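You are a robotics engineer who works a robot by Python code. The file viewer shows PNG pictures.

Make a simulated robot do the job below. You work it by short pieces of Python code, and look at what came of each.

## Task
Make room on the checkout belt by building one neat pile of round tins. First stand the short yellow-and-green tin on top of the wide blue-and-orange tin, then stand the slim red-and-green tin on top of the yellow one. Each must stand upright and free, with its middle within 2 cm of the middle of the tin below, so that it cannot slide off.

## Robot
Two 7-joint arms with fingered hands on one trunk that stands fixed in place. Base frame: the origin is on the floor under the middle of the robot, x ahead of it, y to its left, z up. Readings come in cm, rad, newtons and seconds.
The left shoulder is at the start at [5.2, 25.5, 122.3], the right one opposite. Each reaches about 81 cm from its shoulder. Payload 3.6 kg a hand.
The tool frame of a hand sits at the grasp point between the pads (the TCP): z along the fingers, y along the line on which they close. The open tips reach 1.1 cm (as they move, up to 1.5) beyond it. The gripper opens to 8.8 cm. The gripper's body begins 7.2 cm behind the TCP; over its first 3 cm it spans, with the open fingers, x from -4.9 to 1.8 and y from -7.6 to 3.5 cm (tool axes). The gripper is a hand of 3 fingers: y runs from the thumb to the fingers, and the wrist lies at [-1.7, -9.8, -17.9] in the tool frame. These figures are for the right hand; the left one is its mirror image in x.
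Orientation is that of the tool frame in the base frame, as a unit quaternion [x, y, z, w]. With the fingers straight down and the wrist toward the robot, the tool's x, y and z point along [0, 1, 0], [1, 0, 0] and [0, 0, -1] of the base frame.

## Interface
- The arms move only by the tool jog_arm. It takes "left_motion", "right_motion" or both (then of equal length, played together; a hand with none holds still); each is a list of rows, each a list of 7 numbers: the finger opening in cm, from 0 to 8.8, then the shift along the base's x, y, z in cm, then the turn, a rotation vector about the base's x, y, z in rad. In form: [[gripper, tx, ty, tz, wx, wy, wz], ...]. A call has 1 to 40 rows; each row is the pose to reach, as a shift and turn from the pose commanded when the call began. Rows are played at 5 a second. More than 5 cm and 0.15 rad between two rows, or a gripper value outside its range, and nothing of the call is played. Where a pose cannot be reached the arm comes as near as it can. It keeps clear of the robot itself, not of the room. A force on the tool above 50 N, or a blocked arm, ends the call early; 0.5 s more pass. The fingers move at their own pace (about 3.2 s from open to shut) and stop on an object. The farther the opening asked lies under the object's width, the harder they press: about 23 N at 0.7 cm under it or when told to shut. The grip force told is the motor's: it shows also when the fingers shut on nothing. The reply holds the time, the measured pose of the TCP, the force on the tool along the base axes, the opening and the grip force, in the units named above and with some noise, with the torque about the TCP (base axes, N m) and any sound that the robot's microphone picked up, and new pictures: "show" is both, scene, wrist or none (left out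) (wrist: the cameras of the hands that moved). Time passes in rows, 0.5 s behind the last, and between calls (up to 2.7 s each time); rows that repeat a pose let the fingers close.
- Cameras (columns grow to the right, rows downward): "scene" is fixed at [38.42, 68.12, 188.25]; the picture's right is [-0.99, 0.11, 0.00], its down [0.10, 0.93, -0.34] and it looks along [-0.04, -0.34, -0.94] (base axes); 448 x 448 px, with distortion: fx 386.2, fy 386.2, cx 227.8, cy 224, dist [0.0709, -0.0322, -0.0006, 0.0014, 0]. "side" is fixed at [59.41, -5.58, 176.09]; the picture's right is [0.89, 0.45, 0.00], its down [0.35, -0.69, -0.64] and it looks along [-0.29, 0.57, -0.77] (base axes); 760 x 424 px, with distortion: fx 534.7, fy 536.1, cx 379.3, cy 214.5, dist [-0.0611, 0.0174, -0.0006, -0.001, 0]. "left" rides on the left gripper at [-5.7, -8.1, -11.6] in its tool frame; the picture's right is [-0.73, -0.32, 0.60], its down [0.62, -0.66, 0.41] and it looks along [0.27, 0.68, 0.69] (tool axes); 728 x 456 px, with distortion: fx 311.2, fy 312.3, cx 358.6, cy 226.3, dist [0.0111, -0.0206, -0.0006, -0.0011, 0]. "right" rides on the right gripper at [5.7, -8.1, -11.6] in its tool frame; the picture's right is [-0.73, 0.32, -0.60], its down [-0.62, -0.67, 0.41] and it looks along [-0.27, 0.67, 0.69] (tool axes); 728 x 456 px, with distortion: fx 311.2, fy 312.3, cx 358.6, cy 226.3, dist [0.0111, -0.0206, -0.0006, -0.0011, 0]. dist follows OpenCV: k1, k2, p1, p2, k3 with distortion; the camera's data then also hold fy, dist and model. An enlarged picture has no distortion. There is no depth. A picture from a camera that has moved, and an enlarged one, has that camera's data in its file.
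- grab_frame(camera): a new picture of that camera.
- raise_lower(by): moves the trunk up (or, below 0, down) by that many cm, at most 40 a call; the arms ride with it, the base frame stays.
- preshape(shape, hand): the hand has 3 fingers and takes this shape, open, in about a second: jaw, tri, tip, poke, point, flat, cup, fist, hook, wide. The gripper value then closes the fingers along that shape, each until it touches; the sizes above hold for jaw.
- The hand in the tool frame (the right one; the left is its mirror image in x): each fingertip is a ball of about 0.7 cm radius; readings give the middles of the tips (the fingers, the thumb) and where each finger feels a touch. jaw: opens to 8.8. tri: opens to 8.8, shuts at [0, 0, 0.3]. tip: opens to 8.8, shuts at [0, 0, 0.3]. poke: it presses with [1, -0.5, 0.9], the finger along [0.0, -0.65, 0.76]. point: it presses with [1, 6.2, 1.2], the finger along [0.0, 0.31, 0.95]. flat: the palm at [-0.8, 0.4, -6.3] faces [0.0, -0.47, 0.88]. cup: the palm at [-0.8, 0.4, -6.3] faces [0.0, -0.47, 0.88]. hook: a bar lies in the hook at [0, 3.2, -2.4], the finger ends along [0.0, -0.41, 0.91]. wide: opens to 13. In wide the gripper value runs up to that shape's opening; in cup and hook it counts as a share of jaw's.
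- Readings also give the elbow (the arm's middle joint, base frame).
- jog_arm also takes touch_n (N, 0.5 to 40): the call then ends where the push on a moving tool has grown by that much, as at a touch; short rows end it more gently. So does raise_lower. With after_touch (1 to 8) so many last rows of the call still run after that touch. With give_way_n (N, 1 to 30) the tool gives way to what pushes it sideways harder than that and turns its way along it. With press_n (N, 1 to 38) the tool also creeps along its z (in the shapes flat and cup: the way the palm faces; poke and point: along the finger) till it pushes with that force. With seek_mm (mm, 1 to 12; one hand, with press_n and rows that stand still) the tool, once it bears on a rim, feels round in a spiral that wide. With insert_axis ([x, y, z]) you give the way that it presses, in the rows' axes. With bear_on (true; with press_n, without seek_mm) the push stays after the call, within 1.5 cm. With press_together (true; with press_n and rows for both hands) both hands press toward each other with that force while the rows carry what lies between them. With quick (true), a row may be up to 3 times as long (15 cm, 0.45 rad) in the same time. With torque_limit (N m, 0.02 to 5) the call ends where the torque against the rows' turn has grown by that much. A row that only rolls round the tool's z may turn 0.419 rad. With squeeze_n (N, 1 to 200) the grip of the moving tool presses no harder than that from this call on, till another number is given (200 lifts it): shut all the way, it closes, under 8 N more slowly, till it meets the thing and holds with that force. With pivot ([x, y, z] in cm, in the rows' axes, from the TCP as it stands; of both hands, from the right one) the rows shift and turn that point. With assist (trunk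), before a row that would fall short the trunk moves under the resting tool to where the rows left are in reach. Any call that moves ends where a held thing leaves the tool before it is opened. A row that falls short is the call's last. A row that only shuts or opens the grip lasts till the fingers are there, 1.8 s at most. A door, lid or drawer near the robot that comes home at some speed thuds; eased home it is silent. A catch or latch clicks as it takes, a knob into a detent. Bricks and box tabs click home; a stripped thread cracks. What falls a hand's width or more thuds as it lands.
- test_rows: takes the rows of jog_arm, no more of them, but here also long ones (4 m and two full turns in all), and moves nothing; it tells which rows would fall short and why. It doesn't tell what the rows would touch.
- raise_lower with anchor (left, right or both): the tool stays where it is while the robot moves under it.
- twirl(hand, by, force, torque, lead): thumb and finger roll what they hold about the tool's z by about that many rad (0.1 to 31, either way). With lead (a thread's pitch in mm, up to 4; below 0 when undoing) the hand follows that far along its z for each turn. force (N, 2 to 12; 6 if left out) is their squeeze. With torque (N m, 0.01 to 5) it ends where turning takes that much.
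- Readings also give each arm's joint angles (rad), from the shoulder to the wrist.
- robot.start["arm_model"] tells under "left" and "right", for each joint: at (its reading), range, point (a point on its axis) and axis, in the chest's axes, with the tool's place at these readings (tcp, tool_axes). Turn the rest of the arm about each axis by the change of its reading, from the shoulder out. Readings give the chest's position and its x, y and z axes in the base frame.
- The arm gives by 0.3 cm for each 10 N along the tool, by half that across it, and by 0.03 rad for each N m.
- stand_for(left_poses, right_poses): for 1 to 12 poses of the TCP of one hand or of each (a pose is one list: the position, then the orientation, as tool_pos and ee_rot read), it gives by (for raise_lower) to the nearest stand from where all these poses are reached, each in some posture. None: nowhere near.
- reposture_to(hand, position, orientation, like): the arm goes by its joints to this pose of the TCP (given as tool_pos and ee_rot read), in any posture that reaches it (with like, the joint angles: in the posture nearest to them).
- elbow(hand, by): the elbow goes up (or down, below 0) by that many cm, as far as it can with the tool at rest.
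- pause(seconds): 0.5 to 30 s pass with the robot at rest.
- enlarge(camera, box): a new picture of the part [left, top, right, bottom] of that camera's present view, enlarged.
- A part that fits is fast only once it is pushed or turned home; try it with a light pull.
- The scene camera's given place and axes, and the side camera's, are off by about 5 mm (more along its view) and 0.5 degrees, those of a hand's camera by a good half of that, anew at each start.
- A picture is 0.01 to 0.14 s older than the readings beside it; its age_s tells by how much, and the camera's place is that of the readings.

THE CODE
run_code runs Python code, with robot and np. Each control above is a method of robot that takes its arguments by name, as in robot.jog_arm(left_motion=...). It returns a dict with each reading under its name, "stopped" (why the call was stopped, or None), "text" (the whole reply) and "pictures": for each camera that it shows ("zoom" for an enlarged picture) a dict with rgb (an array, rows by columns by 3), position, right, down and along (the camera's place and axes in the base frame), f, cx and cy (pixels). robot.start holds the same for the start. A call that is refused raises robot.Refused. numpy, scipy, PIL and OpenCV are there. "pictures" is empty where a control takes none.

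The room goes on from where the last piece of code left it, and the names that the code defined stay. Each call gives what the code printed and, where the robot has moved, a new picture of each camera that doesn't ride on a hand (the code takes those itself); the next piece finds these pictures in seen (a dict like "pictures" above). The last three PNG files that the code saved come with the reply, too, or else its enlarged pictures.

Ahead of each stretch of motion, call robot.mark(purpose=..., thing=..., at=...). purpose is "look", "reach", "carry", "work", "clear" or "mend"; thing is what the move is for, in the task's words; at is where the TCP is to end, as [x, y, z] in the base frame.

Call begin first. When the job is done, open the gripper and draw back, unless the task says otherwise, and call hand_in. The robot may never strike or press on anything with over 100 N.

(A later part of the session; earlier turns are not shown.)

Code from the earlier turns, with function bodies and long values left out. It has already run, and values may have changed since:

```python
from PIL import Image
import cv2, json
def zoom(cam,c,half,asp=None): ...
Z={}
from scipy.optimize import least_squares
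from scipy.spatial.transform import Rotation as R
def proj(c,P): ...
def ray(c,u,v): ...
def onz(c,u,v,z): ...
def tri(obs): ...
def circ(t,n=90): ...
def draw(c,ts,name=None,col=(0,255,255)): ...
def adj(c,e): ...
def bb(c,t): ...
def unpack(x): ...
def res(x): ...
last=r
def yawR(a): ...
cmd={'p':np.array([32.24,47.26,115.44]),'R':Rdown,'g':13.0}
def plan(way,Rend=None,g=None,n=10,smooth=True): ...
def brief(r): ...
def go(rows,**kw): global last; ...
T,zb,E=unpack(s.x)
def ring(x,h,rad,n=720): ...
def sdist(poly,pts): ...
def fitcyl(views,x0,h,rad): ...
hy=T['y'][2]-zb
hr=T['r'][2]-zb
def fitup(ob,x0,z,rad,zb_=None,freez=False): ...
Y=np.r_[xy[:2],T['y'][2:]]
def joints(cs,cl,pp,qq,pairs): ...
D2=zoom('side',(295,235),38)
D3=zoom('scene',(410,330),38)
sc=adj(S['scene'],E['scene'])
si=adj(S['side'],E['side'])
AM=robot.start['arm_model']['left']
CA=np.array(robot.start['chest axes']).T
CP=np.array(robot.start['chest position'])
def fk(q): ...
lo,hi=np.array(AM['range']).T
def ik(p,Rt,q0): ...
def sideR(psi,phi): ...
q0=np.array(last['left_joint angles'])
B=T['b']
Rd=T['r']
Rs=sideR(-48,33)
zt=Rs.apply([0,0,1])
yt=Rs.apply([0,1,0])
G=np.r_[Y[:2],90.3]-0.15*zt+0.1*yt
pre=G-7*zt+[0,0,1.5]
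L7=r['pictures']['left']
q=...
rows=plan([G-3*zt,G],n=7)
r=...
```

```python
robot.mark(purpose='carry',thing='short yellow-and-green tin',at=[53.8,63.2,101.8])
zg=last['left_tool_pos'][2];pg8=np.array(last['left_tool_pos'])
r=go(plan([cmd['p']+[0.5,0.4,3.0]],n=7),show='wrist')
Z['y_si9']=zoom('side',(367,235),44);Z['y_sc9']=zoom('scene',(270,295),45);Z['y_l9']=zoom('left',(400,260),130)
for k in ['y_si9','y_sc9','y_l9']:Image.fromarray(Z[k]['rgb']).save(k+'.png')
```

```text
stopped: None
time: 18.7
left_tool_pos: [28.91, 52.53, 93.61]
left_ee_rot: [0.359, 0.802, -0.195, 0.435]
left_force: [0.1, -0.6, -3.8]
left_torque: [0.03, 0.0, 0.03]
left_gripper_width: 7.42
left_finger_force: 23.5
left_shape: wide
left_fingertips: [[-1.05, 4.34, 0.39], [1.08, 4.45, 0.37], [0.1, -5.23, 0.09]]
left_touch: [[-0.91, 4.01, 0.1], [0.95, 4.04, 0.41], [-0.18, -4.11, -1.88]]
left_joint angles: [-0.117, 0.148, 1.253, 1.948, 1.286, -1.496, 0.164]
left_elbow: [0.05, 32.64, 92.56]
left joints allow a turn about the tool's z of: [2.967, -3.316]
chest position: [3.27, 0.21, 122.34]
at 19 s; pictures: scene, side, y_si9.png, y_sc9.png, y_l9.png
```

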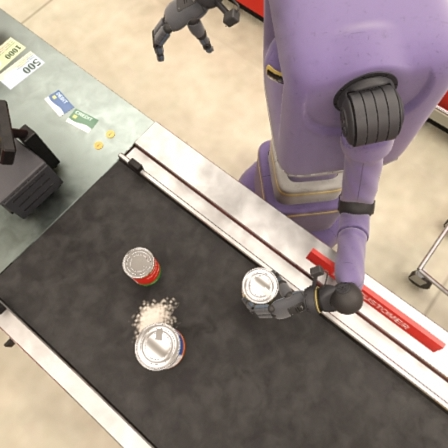

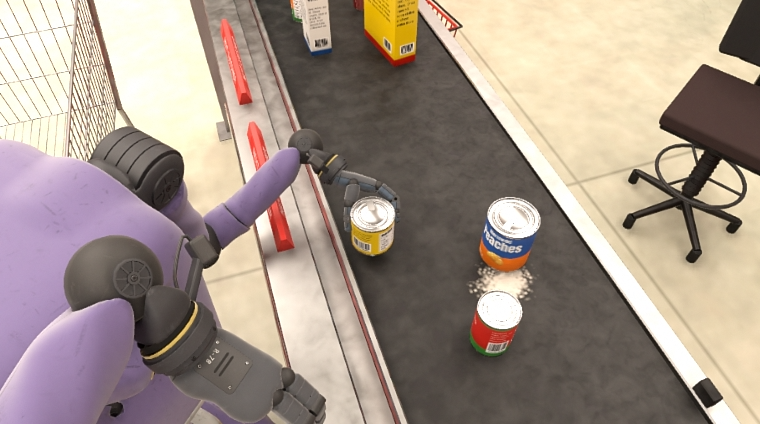

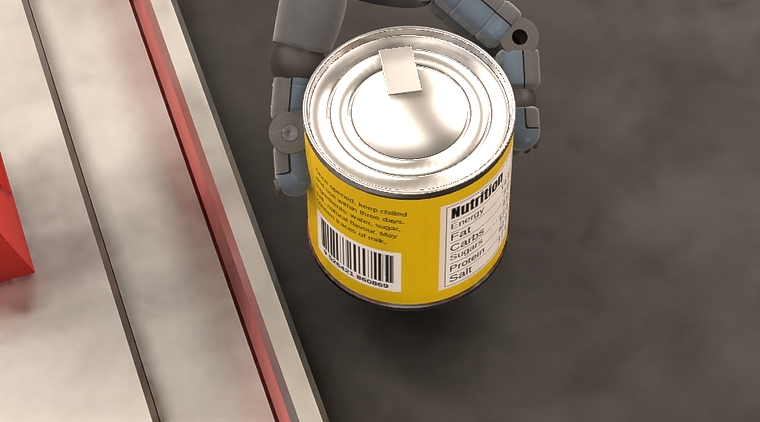

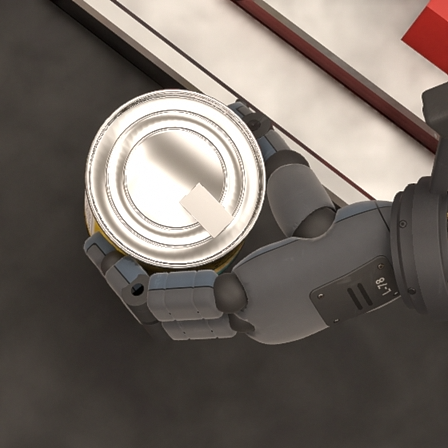

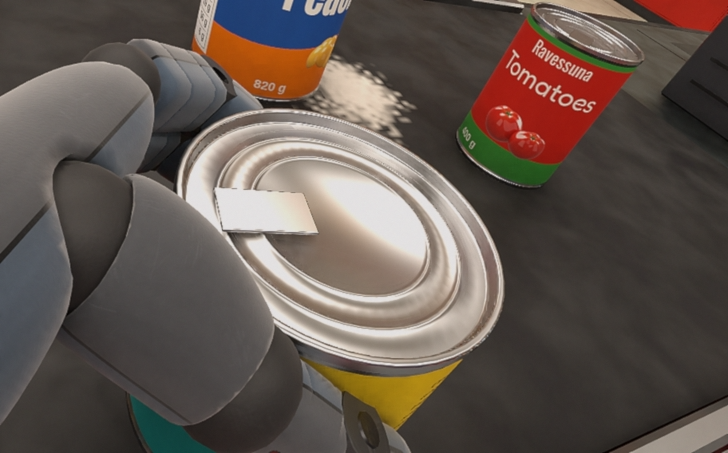

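```python
def fitbb(ob,x0,h,rad):
    def f(x):
        r=[]
        for k,cam,o in ob:
            c=adj(Z[k],E[cam])
            for w in o:
                p=proj(c,ring(x,0 if w=='t' else h,rad));q=(p[:,0].min(),p[:,0].max(),p[:,1].min(),p[:,1].max())
                r+=[(a-b)/(2.5 if cam=='left' else 1) for a,b in zip(q,o[w]) if b is not None]
        return np.r_[r,x[3:]*5]
    s=least_squares(f,np.r_[x0,0,0]);x=s.x;bt=ring(x,h,rad).mean(0);print('top',x[:3],'bottom',bt,'tilt',x[3:],s.fun.round(1));return x,bt
x,bt=fitbb([('y_si9','side',dict(t=(303,516,26,194),b=(None,None,None,309))),('y_sc9','scene',dict(t=(86,266,89,268))),('y_l9','left',dict(t=(177,505,109,365)))],[28.6,52,96.7],hy,Y[3])
off=np.array(last['left_tool_pos'])-bt;print('off',off)
P=np.r_[B[:2]+off[:2],B[2]+zg-zb];print(P)
robot.mark(purpose='carry',thing='short yellow-and-green tin',at=P.round(1).tolist())
rows=plan([cmd['p']+[3,1.4,6.5],[42,58,106.3],np.r_[P[:2],106.3],P+[0,0,1.6]],n=20)
print((np.array(rows)[:,1:4]+cmd['p']).round(1).tolist())
if abs(x[3:]).max()<0.08 and np.linalg.norm(off[:2])<1.2:
    r=go(rows,show='wrist')
    Z['y_si10']=zoom('side',(515,220),56);Z['y_sc10']=zoom('scene',(155,355),45);Z['y_l10']=zoom('left',(400,260),130)
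    for k in ['y_si10','y_sc10','y_l10']:Image.fromarray(Z[k]['rgb']).save(k+'.png')
```

```text
top [28.868 51.948 96.53 ] bottom [28.444 51.964 88.388] tilt [0.002 0.052] [ 0.3 -0.  -1.  -1.1 -0.5 -1.5 -1.4 -0.  -0.2 -0.2  0.5  2.   1.7  0.
  0.3]
off [0.466 0.566 5.222]
[ 53.976  63.419 101.771]
[[29.0, 52.6, 93.7], [29.3, 52.8, 94.3], [29.7, 53.0, 95.2], [30.3, 53.2, 96.4], [31.1, 53.6, 97.9], [32.3, 54.1, 99.5], [33.9, 54.8, 101.0], [35.8, 55.5, 102.4], [37.9, 56.4, 103.7], [40.2, 57.3, 104.8], [42.6, 58.3, 105.6], [44.9, 59.3, 106.1], [47.2, 60.4, 106.3], [49.3, 61.3, 106.3], [51.2, 62.1, 106.2], [52.7, 62.9, 105.9], [53.9, 63.4, 105.2], [54.0, 63.4, 104.2], [54.0, 63.4, 103.6], [54.0, 63.4, 103.4]]
stopped: None
time: 23.8
left_tool_pos: [54.23, 63.45, 103.39]
left_ee_rot: [0.36, 0.803, -0.194, 0.434]
left_force: [-0.9, 0.3, -3.4]
left_torque: [0.0, -0.03, 0.02]
left_gripper_width: 7.37
left_finger_force: 23.2
left_shape: wide
left_fingertips: [[-1.05, 4.34, 0.39], [1.08, 4.45, 0.37], [0.06, -5.1, 0.11]]
left_touch: [[-0.87, 3.96, 0.13], [0.89, 3.99, 0.41], [-0.23, -4.12, -1.96]]
left_joint angles: [0.576, 0.728, 0.642, 1.126, 1.084, -1.244, 0.276]
left_elbow: [17.8, 47.36, 103.88]
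left joints allow a turn about the tool's z of: [0.698, -1.571]
chest position: [3.6, 0.13, 122.38]
at 24 s; pictures: scene, side, y_si10.png, y_sc10.png, y_l10.png
```

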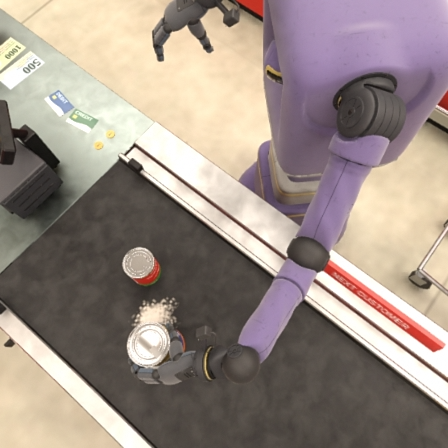

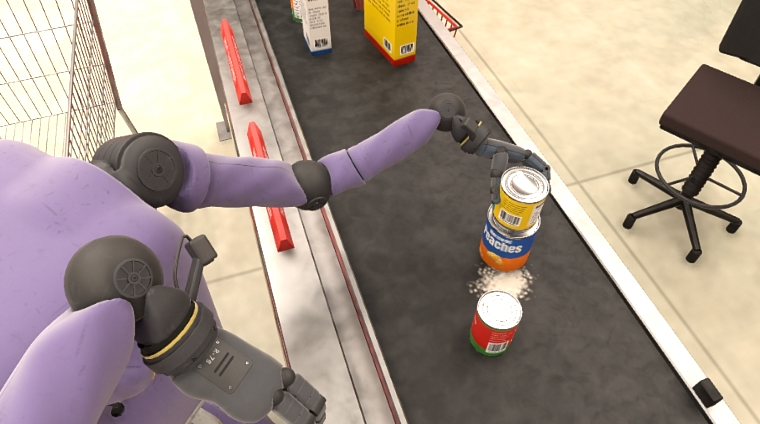

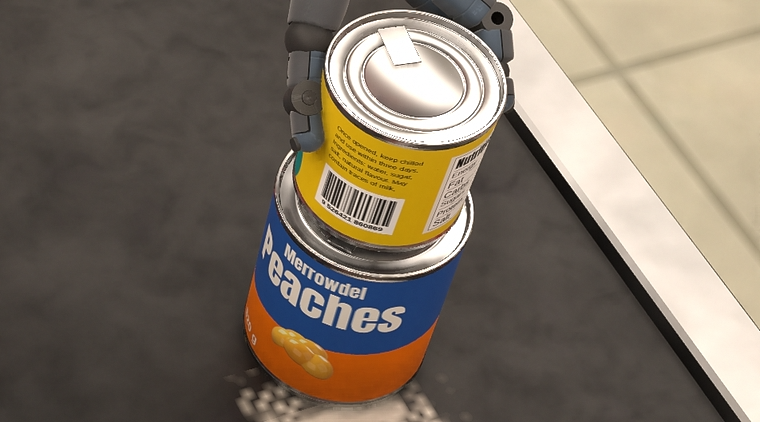

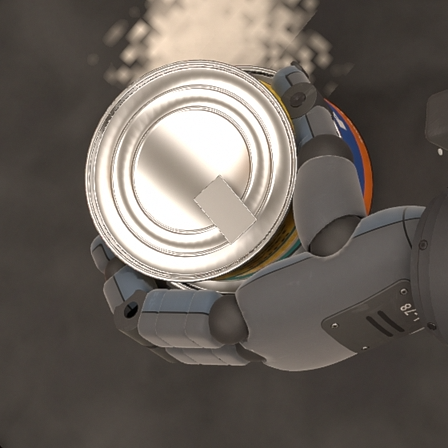

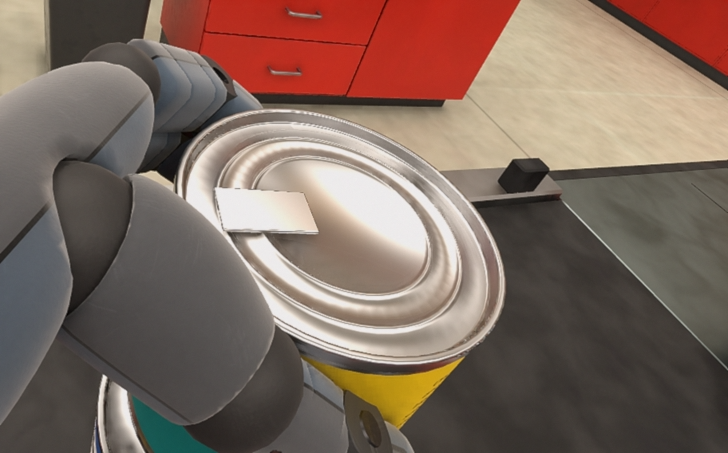

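```python
x,bt=fitbb([('y_si10','side',dict(t=(324,508,10,145),b=(292,None,None,252))),('y_sc10','scene',dict(t=(85,297,60,282)))],[53.8,63,106.5],hy,Y[3])
x2,bt2=fitbb([('y_si10','side',dict(t=(324,508,10,145),b=(292,None,None,252))),('y_sc10','scene',dict(t=(85,297,60,282))),('y_l10','left',dict(t=(175,506,109,365)))],[53.8,63,106.5],hy,Y[3])
print(B)
c=adj(Z['y_si10'],E['side']);im=draw(c,[B])
for h in (0,hy):
    for u,v in proj(c,ring(x,h,Y[3],60)):cv2.circle(im,(int(round(u)),int(round(v))),1,(255,0,255),-1)
Image.fromarray(im[:,200:560]).resize((900,1055),Image.BICUBIC).save('f.png')
```

```text
top [ 53.693  62.766 106.22 ] bottom [53.456 62.729 98.07 ] tilt [-0.005  0.029] [ 0.8 -1.3  0.5 -0.4  0.5 -0.5  0.5 -0.8  0.3 -0.5 -0.   0.1]
top [ 53.753  62.746 106.403] bottom [53.409 62.612 98.258] tilt [-0.016  0.042] [ 2.9  0.4 -1.2 -2.5 -0.3 -1.7 -1.7 -3.2 -0.6 -0.9 -2.   0.1  4.   5.6
 -0.1  0.2]
[53.51  62.854 96.738  5.032]
at 24 s; pictures: f.png
```

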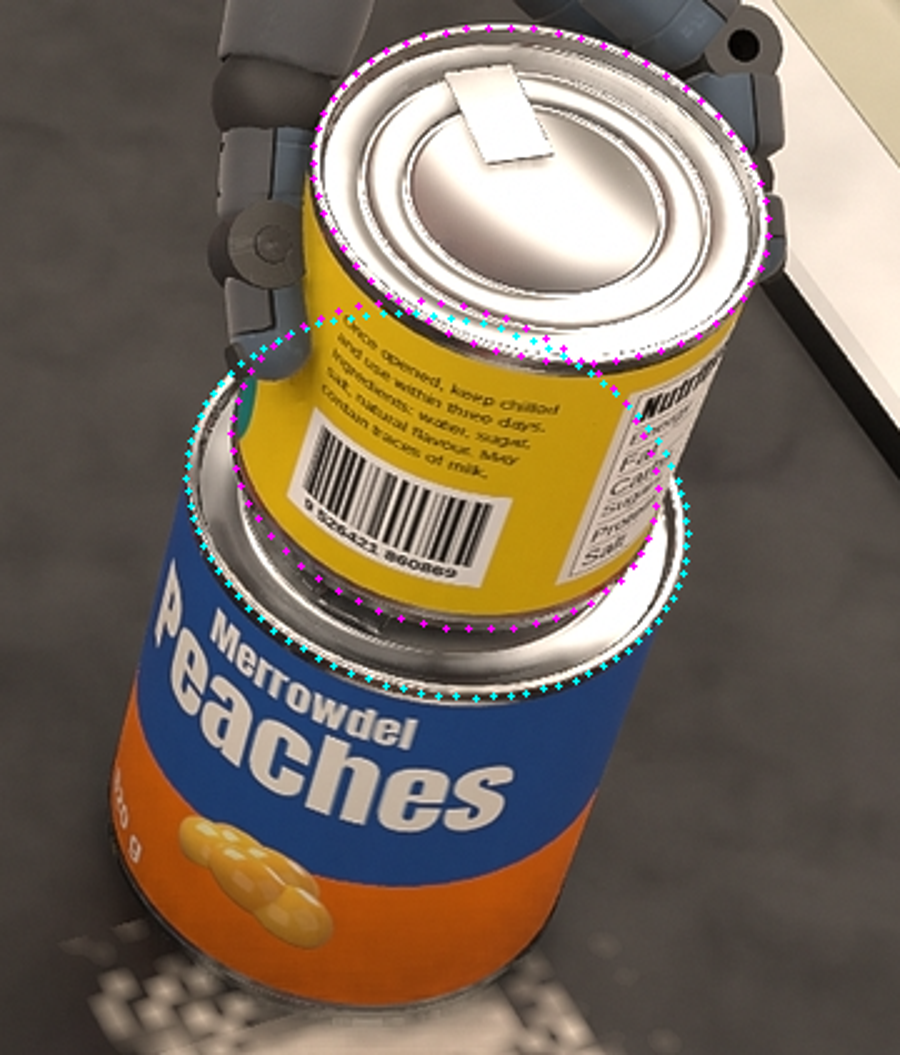

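```python
robot.mark(purpose='carry',thing='short yellow-and-green tin',at=[54.1,63.5,101.9])
dz=[-.4,-.8,-1.05,-1.2,-1.35,-1.5,-1.65,-1.8,-1.95,-2.1]
rows=[[0,-.07*k,.1*k,z,0.005*k,-.025*k,0] for z,k in zip(dz,[.4,.8]+[1]*8)]
r=go(rows,touch_n=3.0,show='none')
Z['y_si11']=zoom('side',(515,220),56);Z['y_sc11']=zoom('scene',(155,355),45)
Ye=np.r_[B[:2],B[2]+hy,Y[3]]
draw(adj(Z['y_si11'],E['side']),[B,Ye,np.r_[B[:3],Y[3]]],'a.png');draw(adj(Z['y_sc11'],E['scene']),[Ye],'b.png')
```

```text
stopped: stopped in row 6 (left hand): the force on the tool changed by as much as was asked; the commanded pose now lies on the row's line, as far along as the tool got
time: 25.5
left_tool_pos: [53.88, 63.55, 102.12]
left_ee_rot: [0.362, 0.798, -0.189, 0.443]
left_force: [-0.6, 0.2, -2.7]
left_torque: [0.03, -0.06, 0.0]
left_gripper_width: 7.37
left_finger_force: 22.6
left_shape: wide
left_fingertips: [[-1.05, 4.34, 0.39], [1.08, 4.45, 0.37], [-0.13, -5.09, 0.12]]
left_touch: [[-0.86, 4.03, 0.0], [0.95, 3.92, 0.42], [-0.26, -4.11, -1.92]]
left_joint angles: [0.56, 0.709, 0.665, 1.107, 1.107, -1.215, 0.222]
left_elbow: [17.53, 47.27, 103.2]
left joints allow a turn about the tool's z of: [0.698, -1.571]
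chest position: [3.58, 0.11, 122.37]
stopped in row 6 (left hand): the force on the tool changed by as much as was asked; the commanded pose now lies on the row's line, as far along as the tool got
at 26 s; pictures: scene, side, a.png, b.png
```

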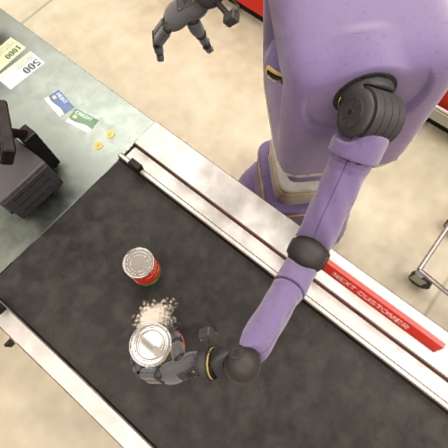

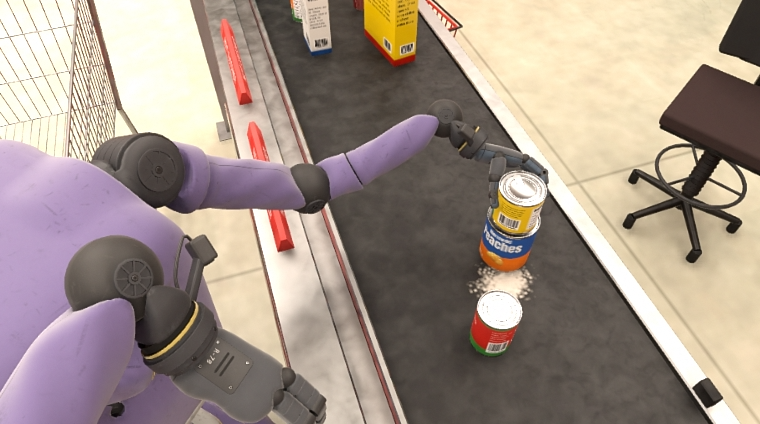

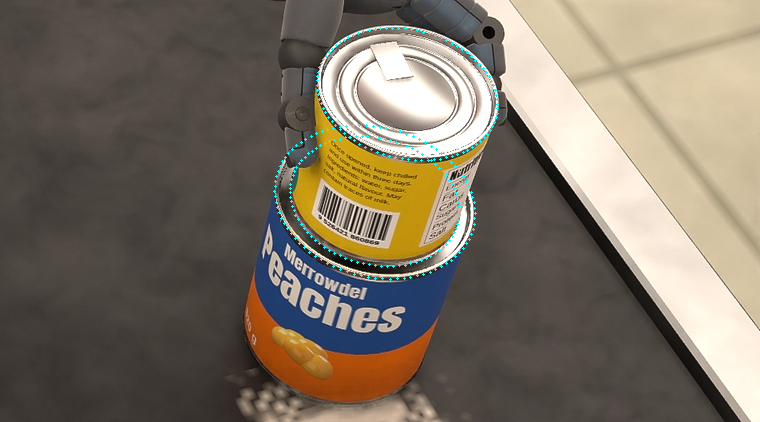

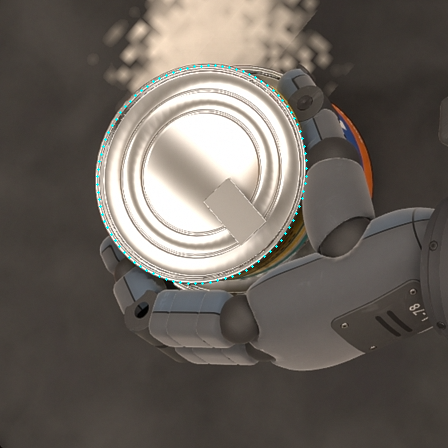

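```python
cmd['R']=R.from_rotvec([0.005,-.025,0])*Rs
cmd['p']=np.r_[P[:2]+[-.07,.1],last['left_tool_pos'][2]]
def handpts(g):
    k=(g-8.4)/(12.5-8.4)
    def seg(a,b,r):return [np.r_[np.array(a)+(np.array(b)-np.array(a))*u,r] for u in np.linspace(0,1,5)]
    o=[]
    for x in(-1,1):
        pip=[x,5.15+.9*k,-3-.9*k];o+=seg([x,2.5,-7.1],pip,1.05)+seg(pip,[x,4.9+2.2*k,0.7-1.3*k],.9)
    m=[-.2,-4.25-.3*k,-3.9-.2*k]
    o+=seg([-.9,-2.6,-7.8],m,1.3)+seg(m,[0,-5-2.2*k,.5-1.3*k],.9)
    o+=seg([3.3,1.8,-7.8],[3.3,-3.5,-11],1.5)+seg([1.7,-6,-13],[1.7,-9.8,-17.9],4.3)+[np.array([-5.9,-8.8,-12.3,2.2])]
    return np.array(o)
def clear(rows,cyls):
    out=[]
    for w in rows:
        h=handpts(max(w[0],7.5));p=cmd['p']+w[1:4]+(R.from_rotvec(w[4:])*cmd['R']).apply(h[:,:3]);o=[]
        for c in cyls:
            a=np.linalg.norm(p[:,:2]-c[:2],axis=1)-c[3];b=p[:,2]-c[2]
            o.append((np.where((a>0)&(b>0),np.hypot(a,b),np.maximum(a,b))-h[:,3]).min())
        out.append(o)
    return np.array(out).T.round(1)
zh=np.r_[zt[:2],0]/np.linalg.norm(zt[:2])
up=cmd['p']-3.0*zh-0.4*yt+[0,0,6.5]
robot.mark(purpose='clear',thing='short yellow-and-green tin',at=up.round(1).tolist())
cmd['g']=11.8
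rows=[[0,0,0,-.12,0,0,0],[11.8,0,0,-.12,0,0,0],[11.8,0,0,-.12,0,0,0]]+plan([cmd['p']-3*zh-0.4*yt+[0,0,1.5],up],n=6)
cl=clear(rows,[B,Ye]);print(cl)
r=go(rows,show='wrist')
Z['y_si12']=zoom('side',(515,220),56);Z['y_sc12']=zoom('scene',(155,355),45)
draw(adj(Z['y_si12'],E['side']),[B,Ye,np.r_[B[:3],Y[3]]],'a.png');draw(adj(Z['y_sc12'],E['scene']),[Ye],'b.png');draw(adj(r['pictures']['left'],E['left']),[Ye,B,Rd],'c.png')
```

```text
[[ 3.1  4.5  4.5  4.8  5.5  7.1  9.  10.4 10.9]
 [-1.4 -0.3 -0.3  0.   1.2  2.2  2.8  3.8  4.2]]
stopped: None
time: 28.9
left_tool_pos: [51.67, 65.49, 108.72]
left_ee_rot: [0.362, 0.798, -0.19, 0.443]
left_force: [-0.3, -0.9, 0.3]
left_torque: [0.02, -0.02, 0.02]
left_gripper_width: 11.83
left_finger_force: 0.2
left_shape: wide
left_fingertips: [[-1.01, 6.64, -0.67], [1.0, 6.53, -0.57], [0.0, -6.68, -0.85]]
left_joint angles: [0.588, 0.815, 0.677, 1.162, 1.126, -1.328, 0.325]
left_elbow: [16.92, 49.46, 105.97]
left joints allow a turn about the tool's z of: [0.873, -1.571]
chest position: [3.56, 0.1, 122.38]
at 29 s; pictures: scene, side, a.png, b.png, c.png
```

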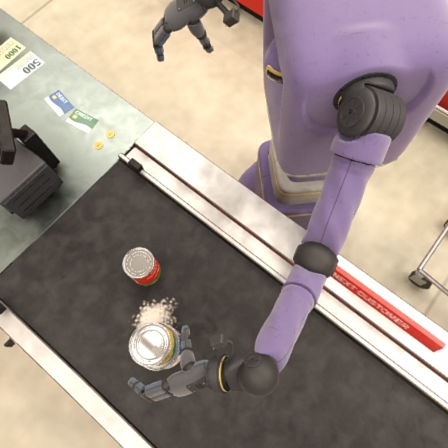

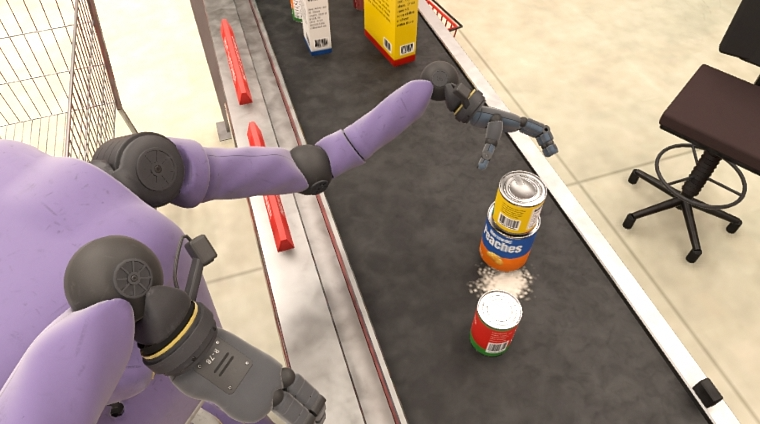

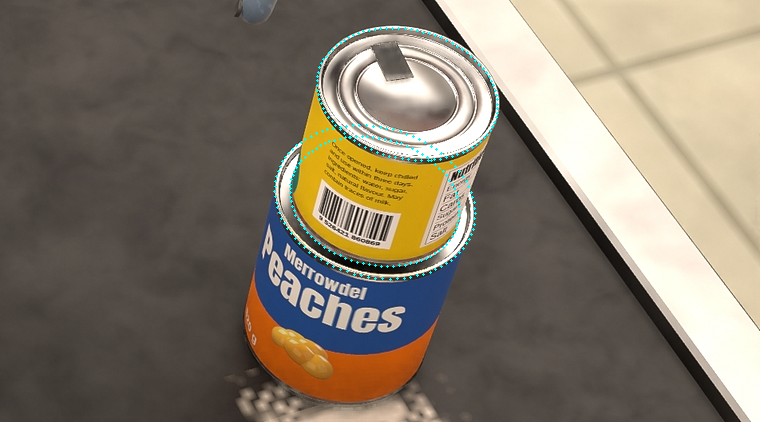

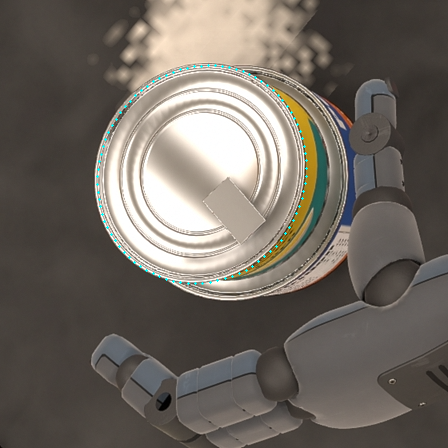

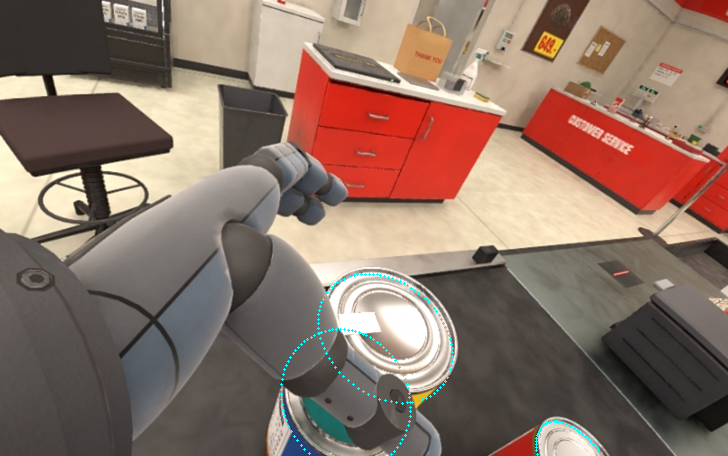

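```python
Rs2=sideR(-42,33);zt=Rs2.apply([0,0,1]);yt=Rs2.apply([0,1,0]);zh=np.r_[zt[:2],0]/np.linalg.norm(zt[:2])
G2=np.r_[Rd[:2]+[.15,0],92.3]-0.1*zt+0.3*yt
pre=G2-5*zt+[0,0,1.5]
rows=plan([[52,57,110],[52.6,47.3,108.5],pre],Rs2,g=11.4,n=13)
cl=clear(rows,[B,Ye,Rd]);print(cl)
q=np.array(last['left_joint angles'])
for w in rows:q,e=ik(cmd['p']+w[1:4],R.from_rotvec(w[4:])*cmd['R'],q)
print(fk(q)[2][3:6]);q,e=ik(G2,Rs2,q);print(q,fk(q)[2][3:6])
tr=robot.test_rows(left_motion=rows)['text'];print(tr)
if cl.min()>1.5 and 'every row' in tr:
    robot.mark(purpose='reach',thing='slim red-and-green tin',at=G2.round(1).tolist())
    r=go(rows,show='wrist')
    draw(adj(r['pictures']['left'],E['left']),[Rd,np.r_[Rd[:2],zb,Rd[3]]],'c.png')
    Z['r_l13']=zoom('left',(420,290),100);draw(adj(Z['r_l13'],E['left']),[Rd],'d.png')
```

```text
[[10.9 10.9 11.  11.4 11.4 11.1 10.6  9.2  7.3  5.5  4.5  4.2  4.1]
 [ 3.9  3.3  3.   3.2  3.3  3.2  4.   3.8  4.1  4.4  4.6  4.7  4.7]
 [20.5 19.7 18.6 17.4 16.  14.6 13.   9.8  7.   5.1  3.9  3.3  3.1]]
[[ 12.824  36.377  94.056]
 [ 20.898  41.39   95.807]
 [ 36.156  49.629 104.921]]
[ 0.302  0.241  0.457  1.614  0.651 -0.913  0.64 ] [[ 14.273  34.03   93.669]
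 [ 22.759  38.634  94.063]
 [ 39.272  46.823 100.699]]
every row is in reach
left fingertips at the last pose, as now bent (base frame): [[59.1, 51.1, 97.8], [58.3, 51.8, 96.1], [49.6, 41.8, 97.1]]
stopped: None
time: 32.4
left_tool_pos: [54.54, 46.27, 96.62]
left_ee_rot: [0.318, 0.818, -0.174, 0.446]
left_force: [-0.3, 0.1, -0.9]
left_torque: [-0.01, 0.02, -0.02]
left_gripper_width: 11.37
left_finger_force: 0.0
left_shape: wide
left_fingertips: [[-1.03, 6.51, -0.45], [1.01, 6.54, -0.51], [0.04, -6.51, -0.55]]
left_joint angles: [0.244, 0.333, 0.518, 1.761, 0.731, -1.042, 0.71]
left_elbow: [12.53, 36.98, 94.13]
left joints allow a turn about the tool's z of: [2.269, -1.396]
chest position: [3.5, 0.13, 122.36]
at 32 s; pictures: scene, side, c.png, d.png
```

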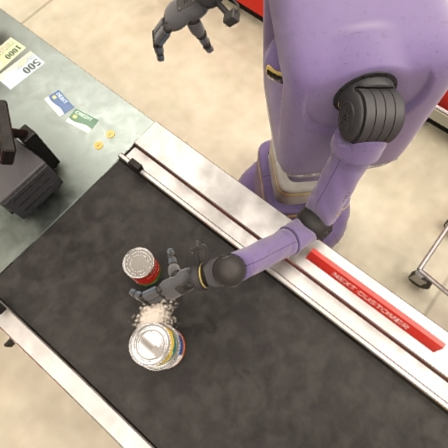

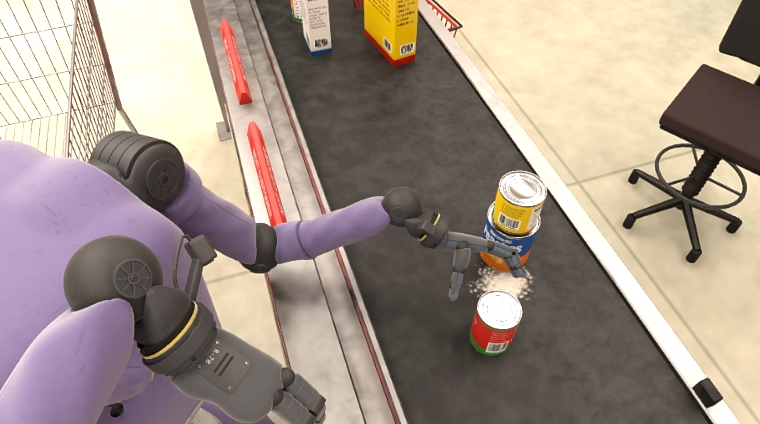

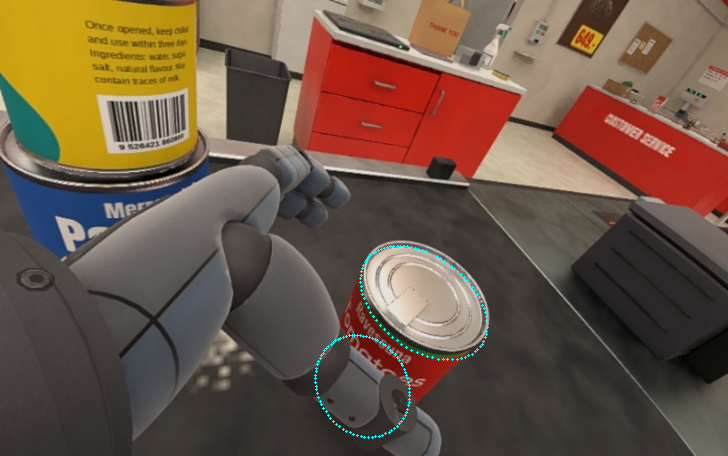

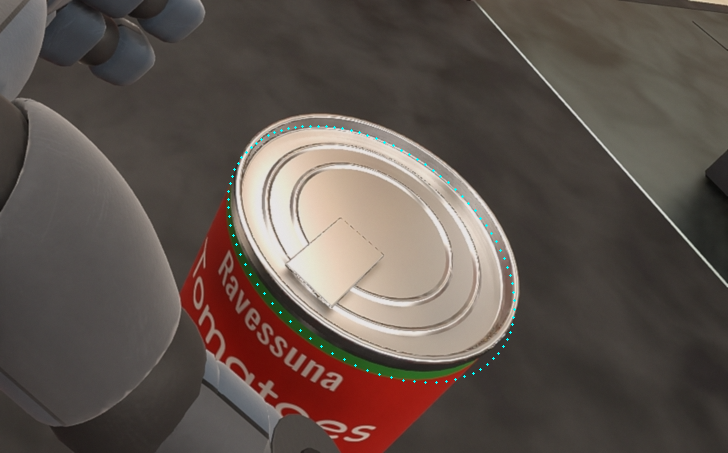

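```python
xr=fitup([('r_l13','left',dict(t=(232,520,114,362)))],Rd[:2],Rd[2],Rd[3],freez=True)
print(cmd['p'])
assert np.linalg.norm(xr[:2]-Rd[:2])<0.9
G2=np.r_[xr[:2]-[.08,.05],92.4]-0.0*zt+0.3*yt
rows=plan([G2-2.5*zt,G2],n=6);print(G2,clear(rows,[B,Ye,np.r_[xr[:2],Rd[2:]]]))
robot.mark(purpose='reach',thing='slim red-and-green tin',at=G2.round(1).tolist())
r=go(rows,show='none')
if r['stopped'] is None:
    r=go([[0,0,0,0,0,0,0]]*4,show='wrist')
Z['r_si14']=zoom('side',(497,312),50);Z['r_sc14']=zoom('scene',(145,270),42);Z['r_l14']=zoom('left',(400,260),130)
for k in ['r_si14','r_sc14','r_l14']:Image.fromarray(Z[k]['rgb']).save(k+'.png')
```

```text
[57.608 43.237  0.296] [ 1.3 -1.3 -1.7  1.2  0. ]
[54.528 46.24  96.578]
[57.729 43.41  92.4  ] [[4.1 4.3 4.7 5.3 5.8 6. ]
 [4.8 5.1 5.5 6.1 6.6 6.8]
 [3.1 2.7 2.1 1.2 0.5 0.3]]
stopped: None
time: 34.0
left_tool_pos: [57.85, 43.3, 92.47]
left_ee_rot: [0.318, 0.819, -0.174, 0.445]
left_force: [-0.2, 0.2, 0.2]
left_torque: [-0.01, 0.03, 0.0]
left_gripper_width: 11.37
left_finger_force: 0.0
left_shape: wide
left_fingertips: [[-1.03, 6.51, -0.45], [1.01, 6.54, -0.51], [0.04, -6.51, -0.55]]
left_joint angles: [0.291, 0.26, 0.438, 1.627, 0.665, -0.909, 0.663]
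left_elbow: [13.98, 34.43, 93.56]
left joints allow a turn about the tool's z of: [1.745, -2.618]
chest position: [3.51, 0.12, 122.36]
stopped: None
time: 37.0
left_tool_pos: [57.83, 43.33, 92.47]
left_ee_rot: [0.318, 0.819, -0.171, 0.447]
left_force: [-0.4, 0.2, 0.7]
left_mean force: [0.21, 0.25, 0.11]
left_torque: [0.08, -0.1, 0.05]
left_gripper_width: 7.0
left_finger_force: 23.5
left_shape: wide
left_fingertips: [[-1.05, 4.13, 0.29], [0.99, 4.03, 0.31], [0.02, -4.15, 0.27]]
left_touch: [[-0.87, 3.71, 0.05], [0.99, 3.75, 0.36], [0.02, -3.7, -0.2]]
left_joint angles: [0.29, 0.26, 0.438, 1.628, 0.665, -0.904, 0.663]
left_elbow: [13.98, 34.43, 93.56]
left joints allow a turn about the tool's z of: [1.745, -2.618]
chest position: [3.51, 0.12, 122.36]
at 37 s; pictures: scene, side, r_si14.png, r_sc14.png, r_l14.png
```

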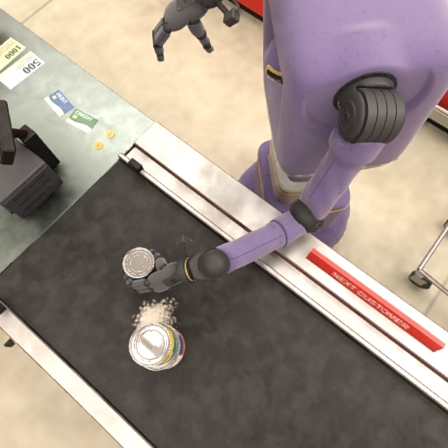

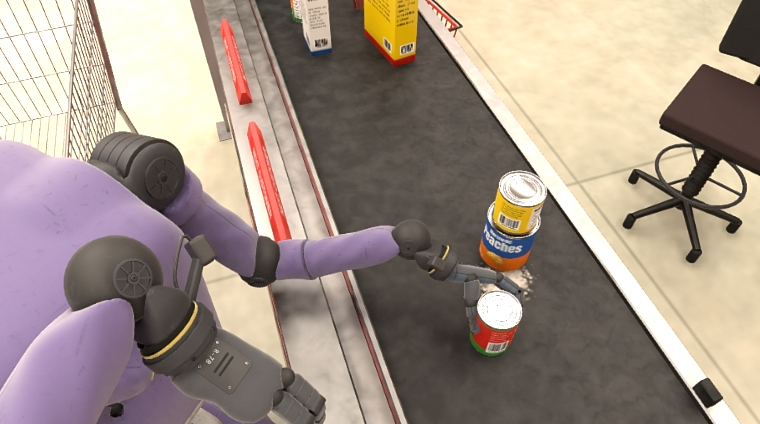

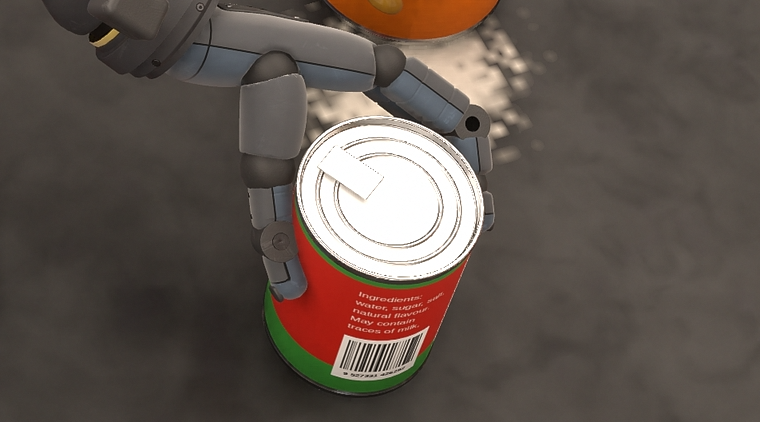

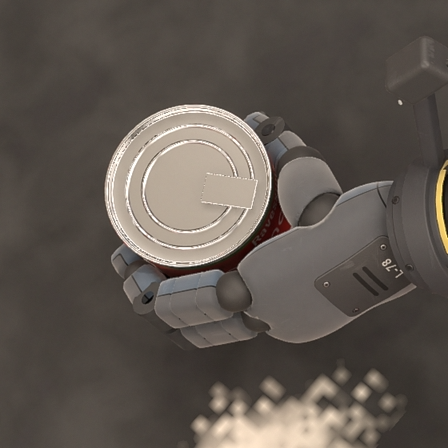

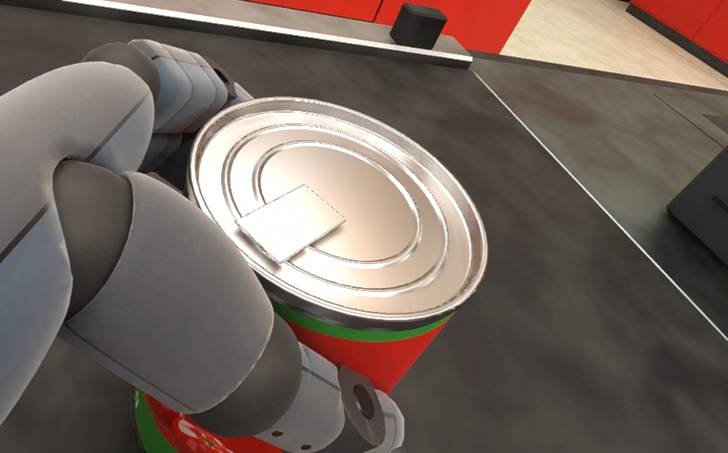

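```python
x,bt=fitbb([('r_si14','side',dict(t=(296,484,116,280),b=(262,None,None,397))),('r_sc14','scene',dict(t=(105,272,104,267)))],Rd[:3],hr,Rd[3])
yy=fitup([('y_si12','side',dict(t=(316,499,26,160))),('y_sc12','scene',dict(t=(96,304,64,282)))],B[:2],Ye[2],Y[3],freez=True)
off=cmd['p']-bt;print(off)
P2=np.r_[yy[:2]+off[:2],Ye[2]+off[2]+0.1];print(P2)
rows=plan([[57.7,43.4,104],[57,46.5,116.5],np.r_[P2[:2],117],P2+[0,0,1.6]],n=22)
print((np.array(rows)[:,1:4]+cmd['p']).round(1).tolist());cl=clear(rows,[B,Ye]);print(cl)
tr=robot.test_rows(left_motion=rows)['text'];print(tr)
if cl.min()>2 and 'every row' in tr and np.linalg.norm(off[:2])<1:
    robot.mark(purpose='carry',thing='slim red-and-green tin',at=P2.round(1).tolist())
    r=go(rows,show='wrist')
    Z['r_si15']=zoom('side',(525,185),60);Z['r_sc15']=zoom('scene',(148,345),42);Z['r_l15']=zoom('left',(400,260),130)
    for k in ['r_si15','r_sc15','r_l15']:Image.fromarray(Z[k]['rgb']).save(k+'.png')
```

```text
top [57.336 43.157 96.09 ] bottom [57.325 43.079 85.352] tilt [-0.007  0.001] [ 0.  -0.4 -0.1 -0.1  0.   0.1  0.1 -0.6  0.5 -0.4 -0.   0. ]
[53.541 62.807  0.126] [ 1.3 -0.7  0.8 -0.8 -0.3  0.7 -0.1 -0.1  0. ]
[0.404 0.331 7.048]
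[ 53.944  63.138 112.04 ]
[[57.7, 43.4, 92.6], [57.7, 43.4, 93.2], [57.7, 43.4, 94.3], [57.7, 43.4, 95.7], [57.7, 43.4, 97.5], [57.7, 43.4, 99.6], [57.7, 43.6, 102.0], [57.6, 43.8, 104.5], [57.5, 44.3, 107.3], [57.4, 44.9, 110.1], [57.1, 46.0, 112.8], [56.7, 48.1, 114.9], [56.2, 50.6, 116.1], [55.7, 53.3, 116.7], [55.3, 55.9, 116.8], [54.8, 58.2, 116.8], [54.5, 60.3, 116.6], [54.2, 62.0, 116.3], [53.9, 63.1, 115.5], [53.9, 63.1, 114.5], [53.9, 63.1, 113.9], [53.9, 63.1, 113.6]]
[[ 6.   6.   6.   6.   6.3  7.2  8.5 10.2 12.2 14.5 16.8 17.8 18.  17.9
  17.8 17.7 17.6 17.3 16.5 15.5 14.8 14.6]
 [ 6.8  6.8  6.8  6.8  6.8  6.8  6.6  6.5  6.9  8.1  9.5 10.6 11.  10.3
   9.8  9.6  9.5  9.1  8.4  7.3  6.7  6.5]]
every row is in reach
left fingertips at the last pose, as now bent (base frame): [[57.4, 65.6, 114.4], [56.6, 66.4, 112.7], [51.4, 59.9, 113.5]]
stopped: None
time: 42.5
left_tool_pos: [53.91, 63.12, 113.72]
left_ee_rot: [0.317, 0.819, -0.173, 0.446]
left_force: [-0.1, 0.4, -4.3]
left_torque: [-0.01, 0.02, -0.01]
left_gripper_width: 6.98
left_finger_force: 23.3
left_shape: wide
left_fingertips: [[-1.07, 4.13, 0.39], [1.04, 4.09, 0.41], [0.02, -4.15, 0.27]]
left_touch: [[-0.92, 3.71, 0.19], [0.99, 3.7, 0.43], [-0.01, -3.69, -0.18]]
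left_joint angles: [0.724, 0.744, 0.642, 1.33, 0.885, -1.407, 0.553]
left_elbow: [20.12, 47.78, 106.02]
left joints allow a turn about the tool's z of: [1.222, -1.571]
chest position: [3.7, 0.26, 122.4]
at 42 s; pictures: scene, side, r_si15.png, r_sc15.png, r_l15.png
```

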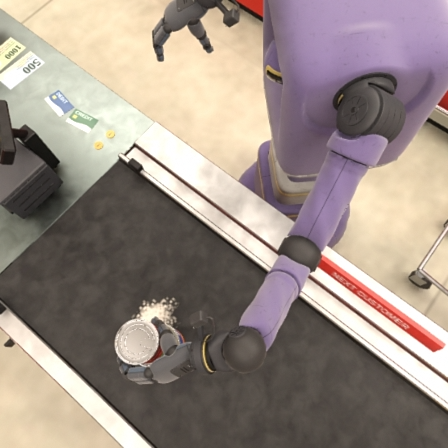

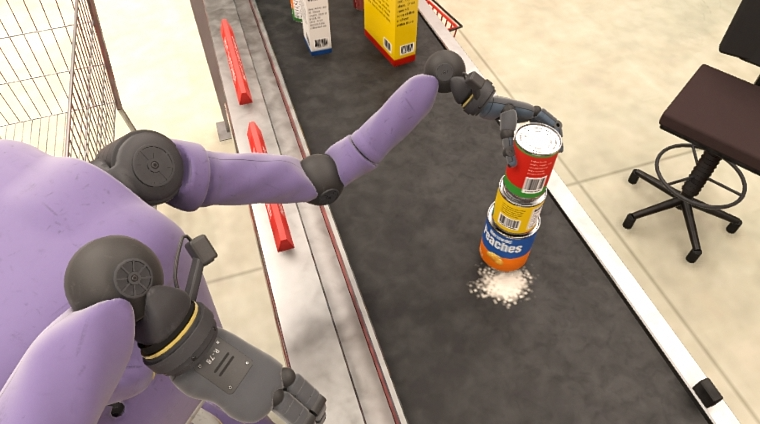

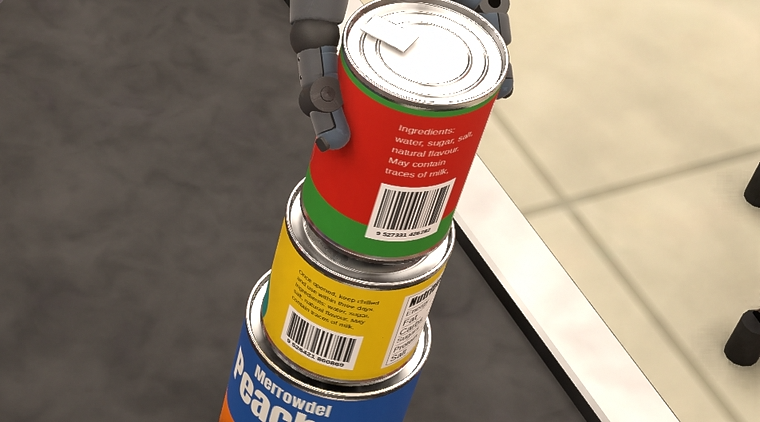

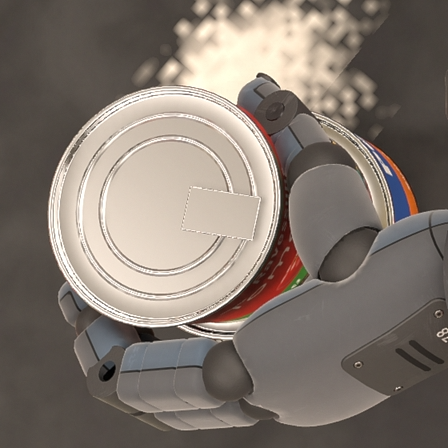

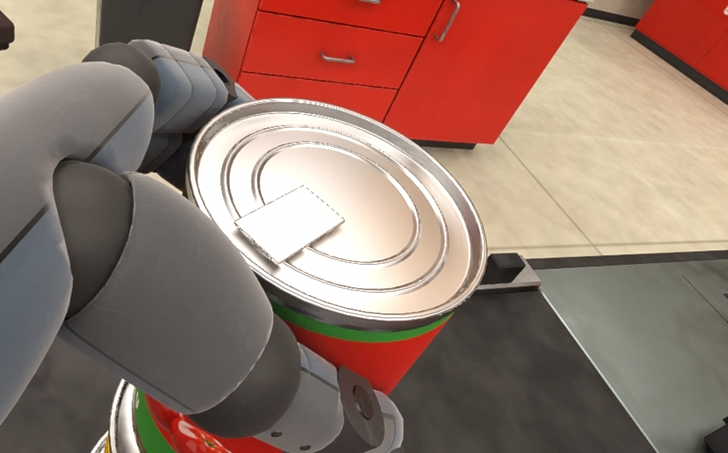

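```python
x,bt=fitbb([('r_si15','side',dict(t=(341,509,None,106),b=(301,None,None,265))),('r_sc15','scene',dict(t=(48,278,86,327)))],[53.5,62.8,117.3],hr,Rd[3])
d=yy[:2]-bt[:2];gap=bt[2]-(Ye[2]+yy[2]);print(d,gap)
assert np.linalg.norm(d)<0.7 and 0.9<gap<2.2 and abs(x[3:]).max()<0.04
dz=[-.4*gap,-.72*gap]+[-gap+.25-.15*i for i in range(7)]
rows=[[0,float(d[0]*k),float(d[1]*k),float(z),0,0,0] for z,k in zip(dz,[.5]+[1]*8)]
pxy=cmd['p'][:2]+d
robot.mark(purpose='carry',thing='slim red-and-green tin',at=np.r_[pxy,cmd['p'][2]-gap].round(1).tolist())
r=go(rows,touch_n=3.5,show='none');cmd['p'][:2]=pxy
Re=np.r_[yy[:2],Ye[2]+yy[2]+hr,Rd[3]]
Z['r_si16']=zoom('side',(525,190),70);Z['r_sc16']=zoom('scene',(148,345),42)
draw(adj(Z['r_si16'],E['side']),[B,Ye,Re],'a.png');draw(adj(Z['r_sc16'],E['scene']),[Re],'b.png')
```

```text
top [ 53.676  62.824 116.95 ] bottom [ 53.692  62.656 106.213] tilt [-0.016 -0.002] [ 1.3 -0.8  0.   0.1 -0.  -0.4  0.7  0.2 -0.4 -0.1 -0. ]
[-0.151  0.151] 1.1954076929040411
stopped: stopped in row 7 (left hand): the force on the tool changed by as much as was asked; the commanded pose now lies on the row's line, as far along as the tool got
time: 44.3
left_tool_pos: [53.85, 63.39, 112.75]
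left_ee_rot: [0.318, 0.819, -0.173, 0.446]
left_force: [-0.4, -0.7, -1.6]
left_torque: [0.08, -0.07, 0.03]
left_gripper_width: 6.98
left_finger_force: 22.8
left_shape: wide
left_fingertips: [[-1.07, 4.13, 0.39], [1.04, 4.09, 0.41], [-0.04, -4.35, 0.33]]
left_touch: [[-0.82, 3.7, 0.13], [0.9, 3.67, 0.43], [-0.14, -3.7, -0.14]]
left_joint angles: [0.7, 0.733, 0.66, 1.323, 0.892, -1.391, 0.529]
left_elbow: [19.85, 47.67, 105.69]
left joints allow a turn about the tool's z of: [1.222, -1.571]
chest position: [3.66, 0.23, 122.4]
stopped in row 7 (left hand): the force on the tool changed by as much as was asked; the commanded pose now lies on the row's line, as far along as the tool got
at 44 s; pictures: scene, side, a.png, b.png
```

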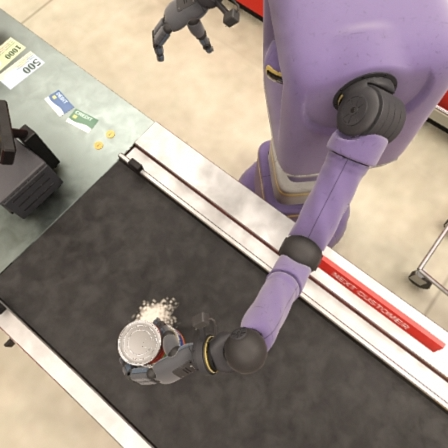

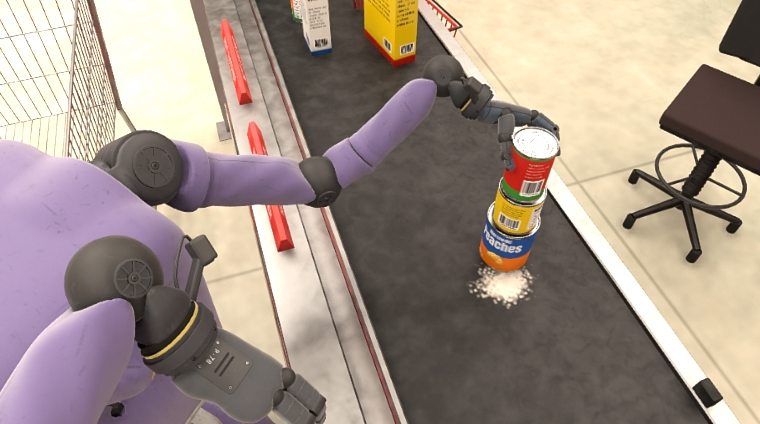

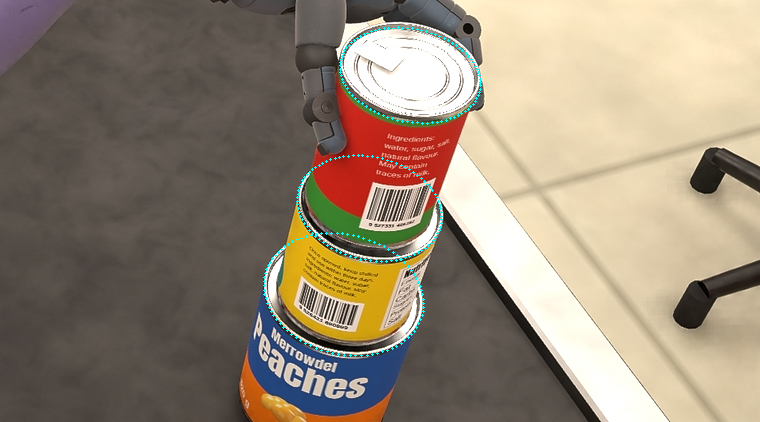

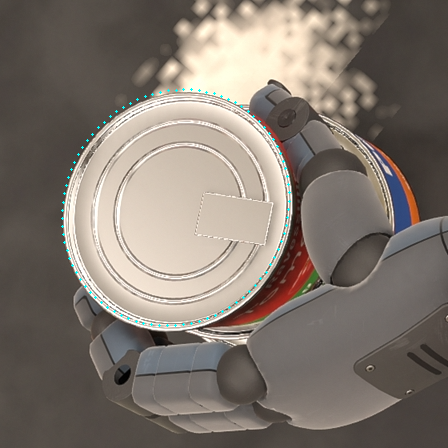

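```python
end=cmd['p']-13*zh-3*yt+[0,0,7]
cmd['g']=11.4
rows=[[0,0,0,-.08,0,0,0],[11.4,0,0,-.08,0,0,0],[11.4,0,0,-.08,0,0,0]]+plan([cmd['p']-7*zh+[0,0,3.5],end],n=9)
cl=clear(rows,[Ye,Re]);print(cl)
tr=robot.test_rows(left_motion=rows)['text'];print(tr)
assert 'every row' in tr and cl[1,4:].min()>0.8
robot.mark(purpose='clear',thing='slim red-and-green tin',at=end.round(1).tolist())
r=go(rows,show='wrist')
Z['r_si17']=zoom('side',(520,200),80);Z['r_sc17']=zoom('scene',(150,345),42)
draw(adj(Z['r_si17'],E['side']),[B,Ye,Re],'a.png');draw(adj(Z['r_sc17'],E['scene']),[Re,Ye,B],'b.png');Image.fromarray(r['pictures']['left']['rgb']).save('c.png')
```

```text
[[ 5.5  6.7  6.7  7.   7.7  8.8 10.4 12.1 13.8 15.2 16.2 16.5]
 [-0.7  0.2  0.2  0.4  1.3  2.6  4.1  5.7  7.2  8.6  9.6 10. ]]
every row is in reach
left fingertips at the last pose, as now bent (base frame): [[45.6, 72.2, 120.2], [44.8, 72.9, 118.5], [39.5, 66.4, 119.5]]
stopped: None
time: 48.8
left_tool_pos: [42.12, 69.62, 119.62]
left_ee_rot: [0.317, 0.818, -0.174, 0.446]
left_force: [0.3, -0.5, -0.2]
left_torque: [-0.01, -0.05, -0.01]
left_gripper_width: 11.43
left_finger_force: 0.0
left_shape: wide
left_fingertips: [[-0.94, 6.55, -0.52], [1.04, 6.5, -0.52], [-0.02, -6.47, -0.71]]
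left_joint angles: [0.642, 0.96, 0.901, 1.304, 1.026, -1.649, 0.487]
left_elbow: [15.31, 52.22, 109.77]
left joints allow a turn about the tool's z of: [1.222, -1.222]
chest position: [3.45, 0.23, 122.44]
at 49 s; pictures: scene, side, a.png, b.png, c.png
```

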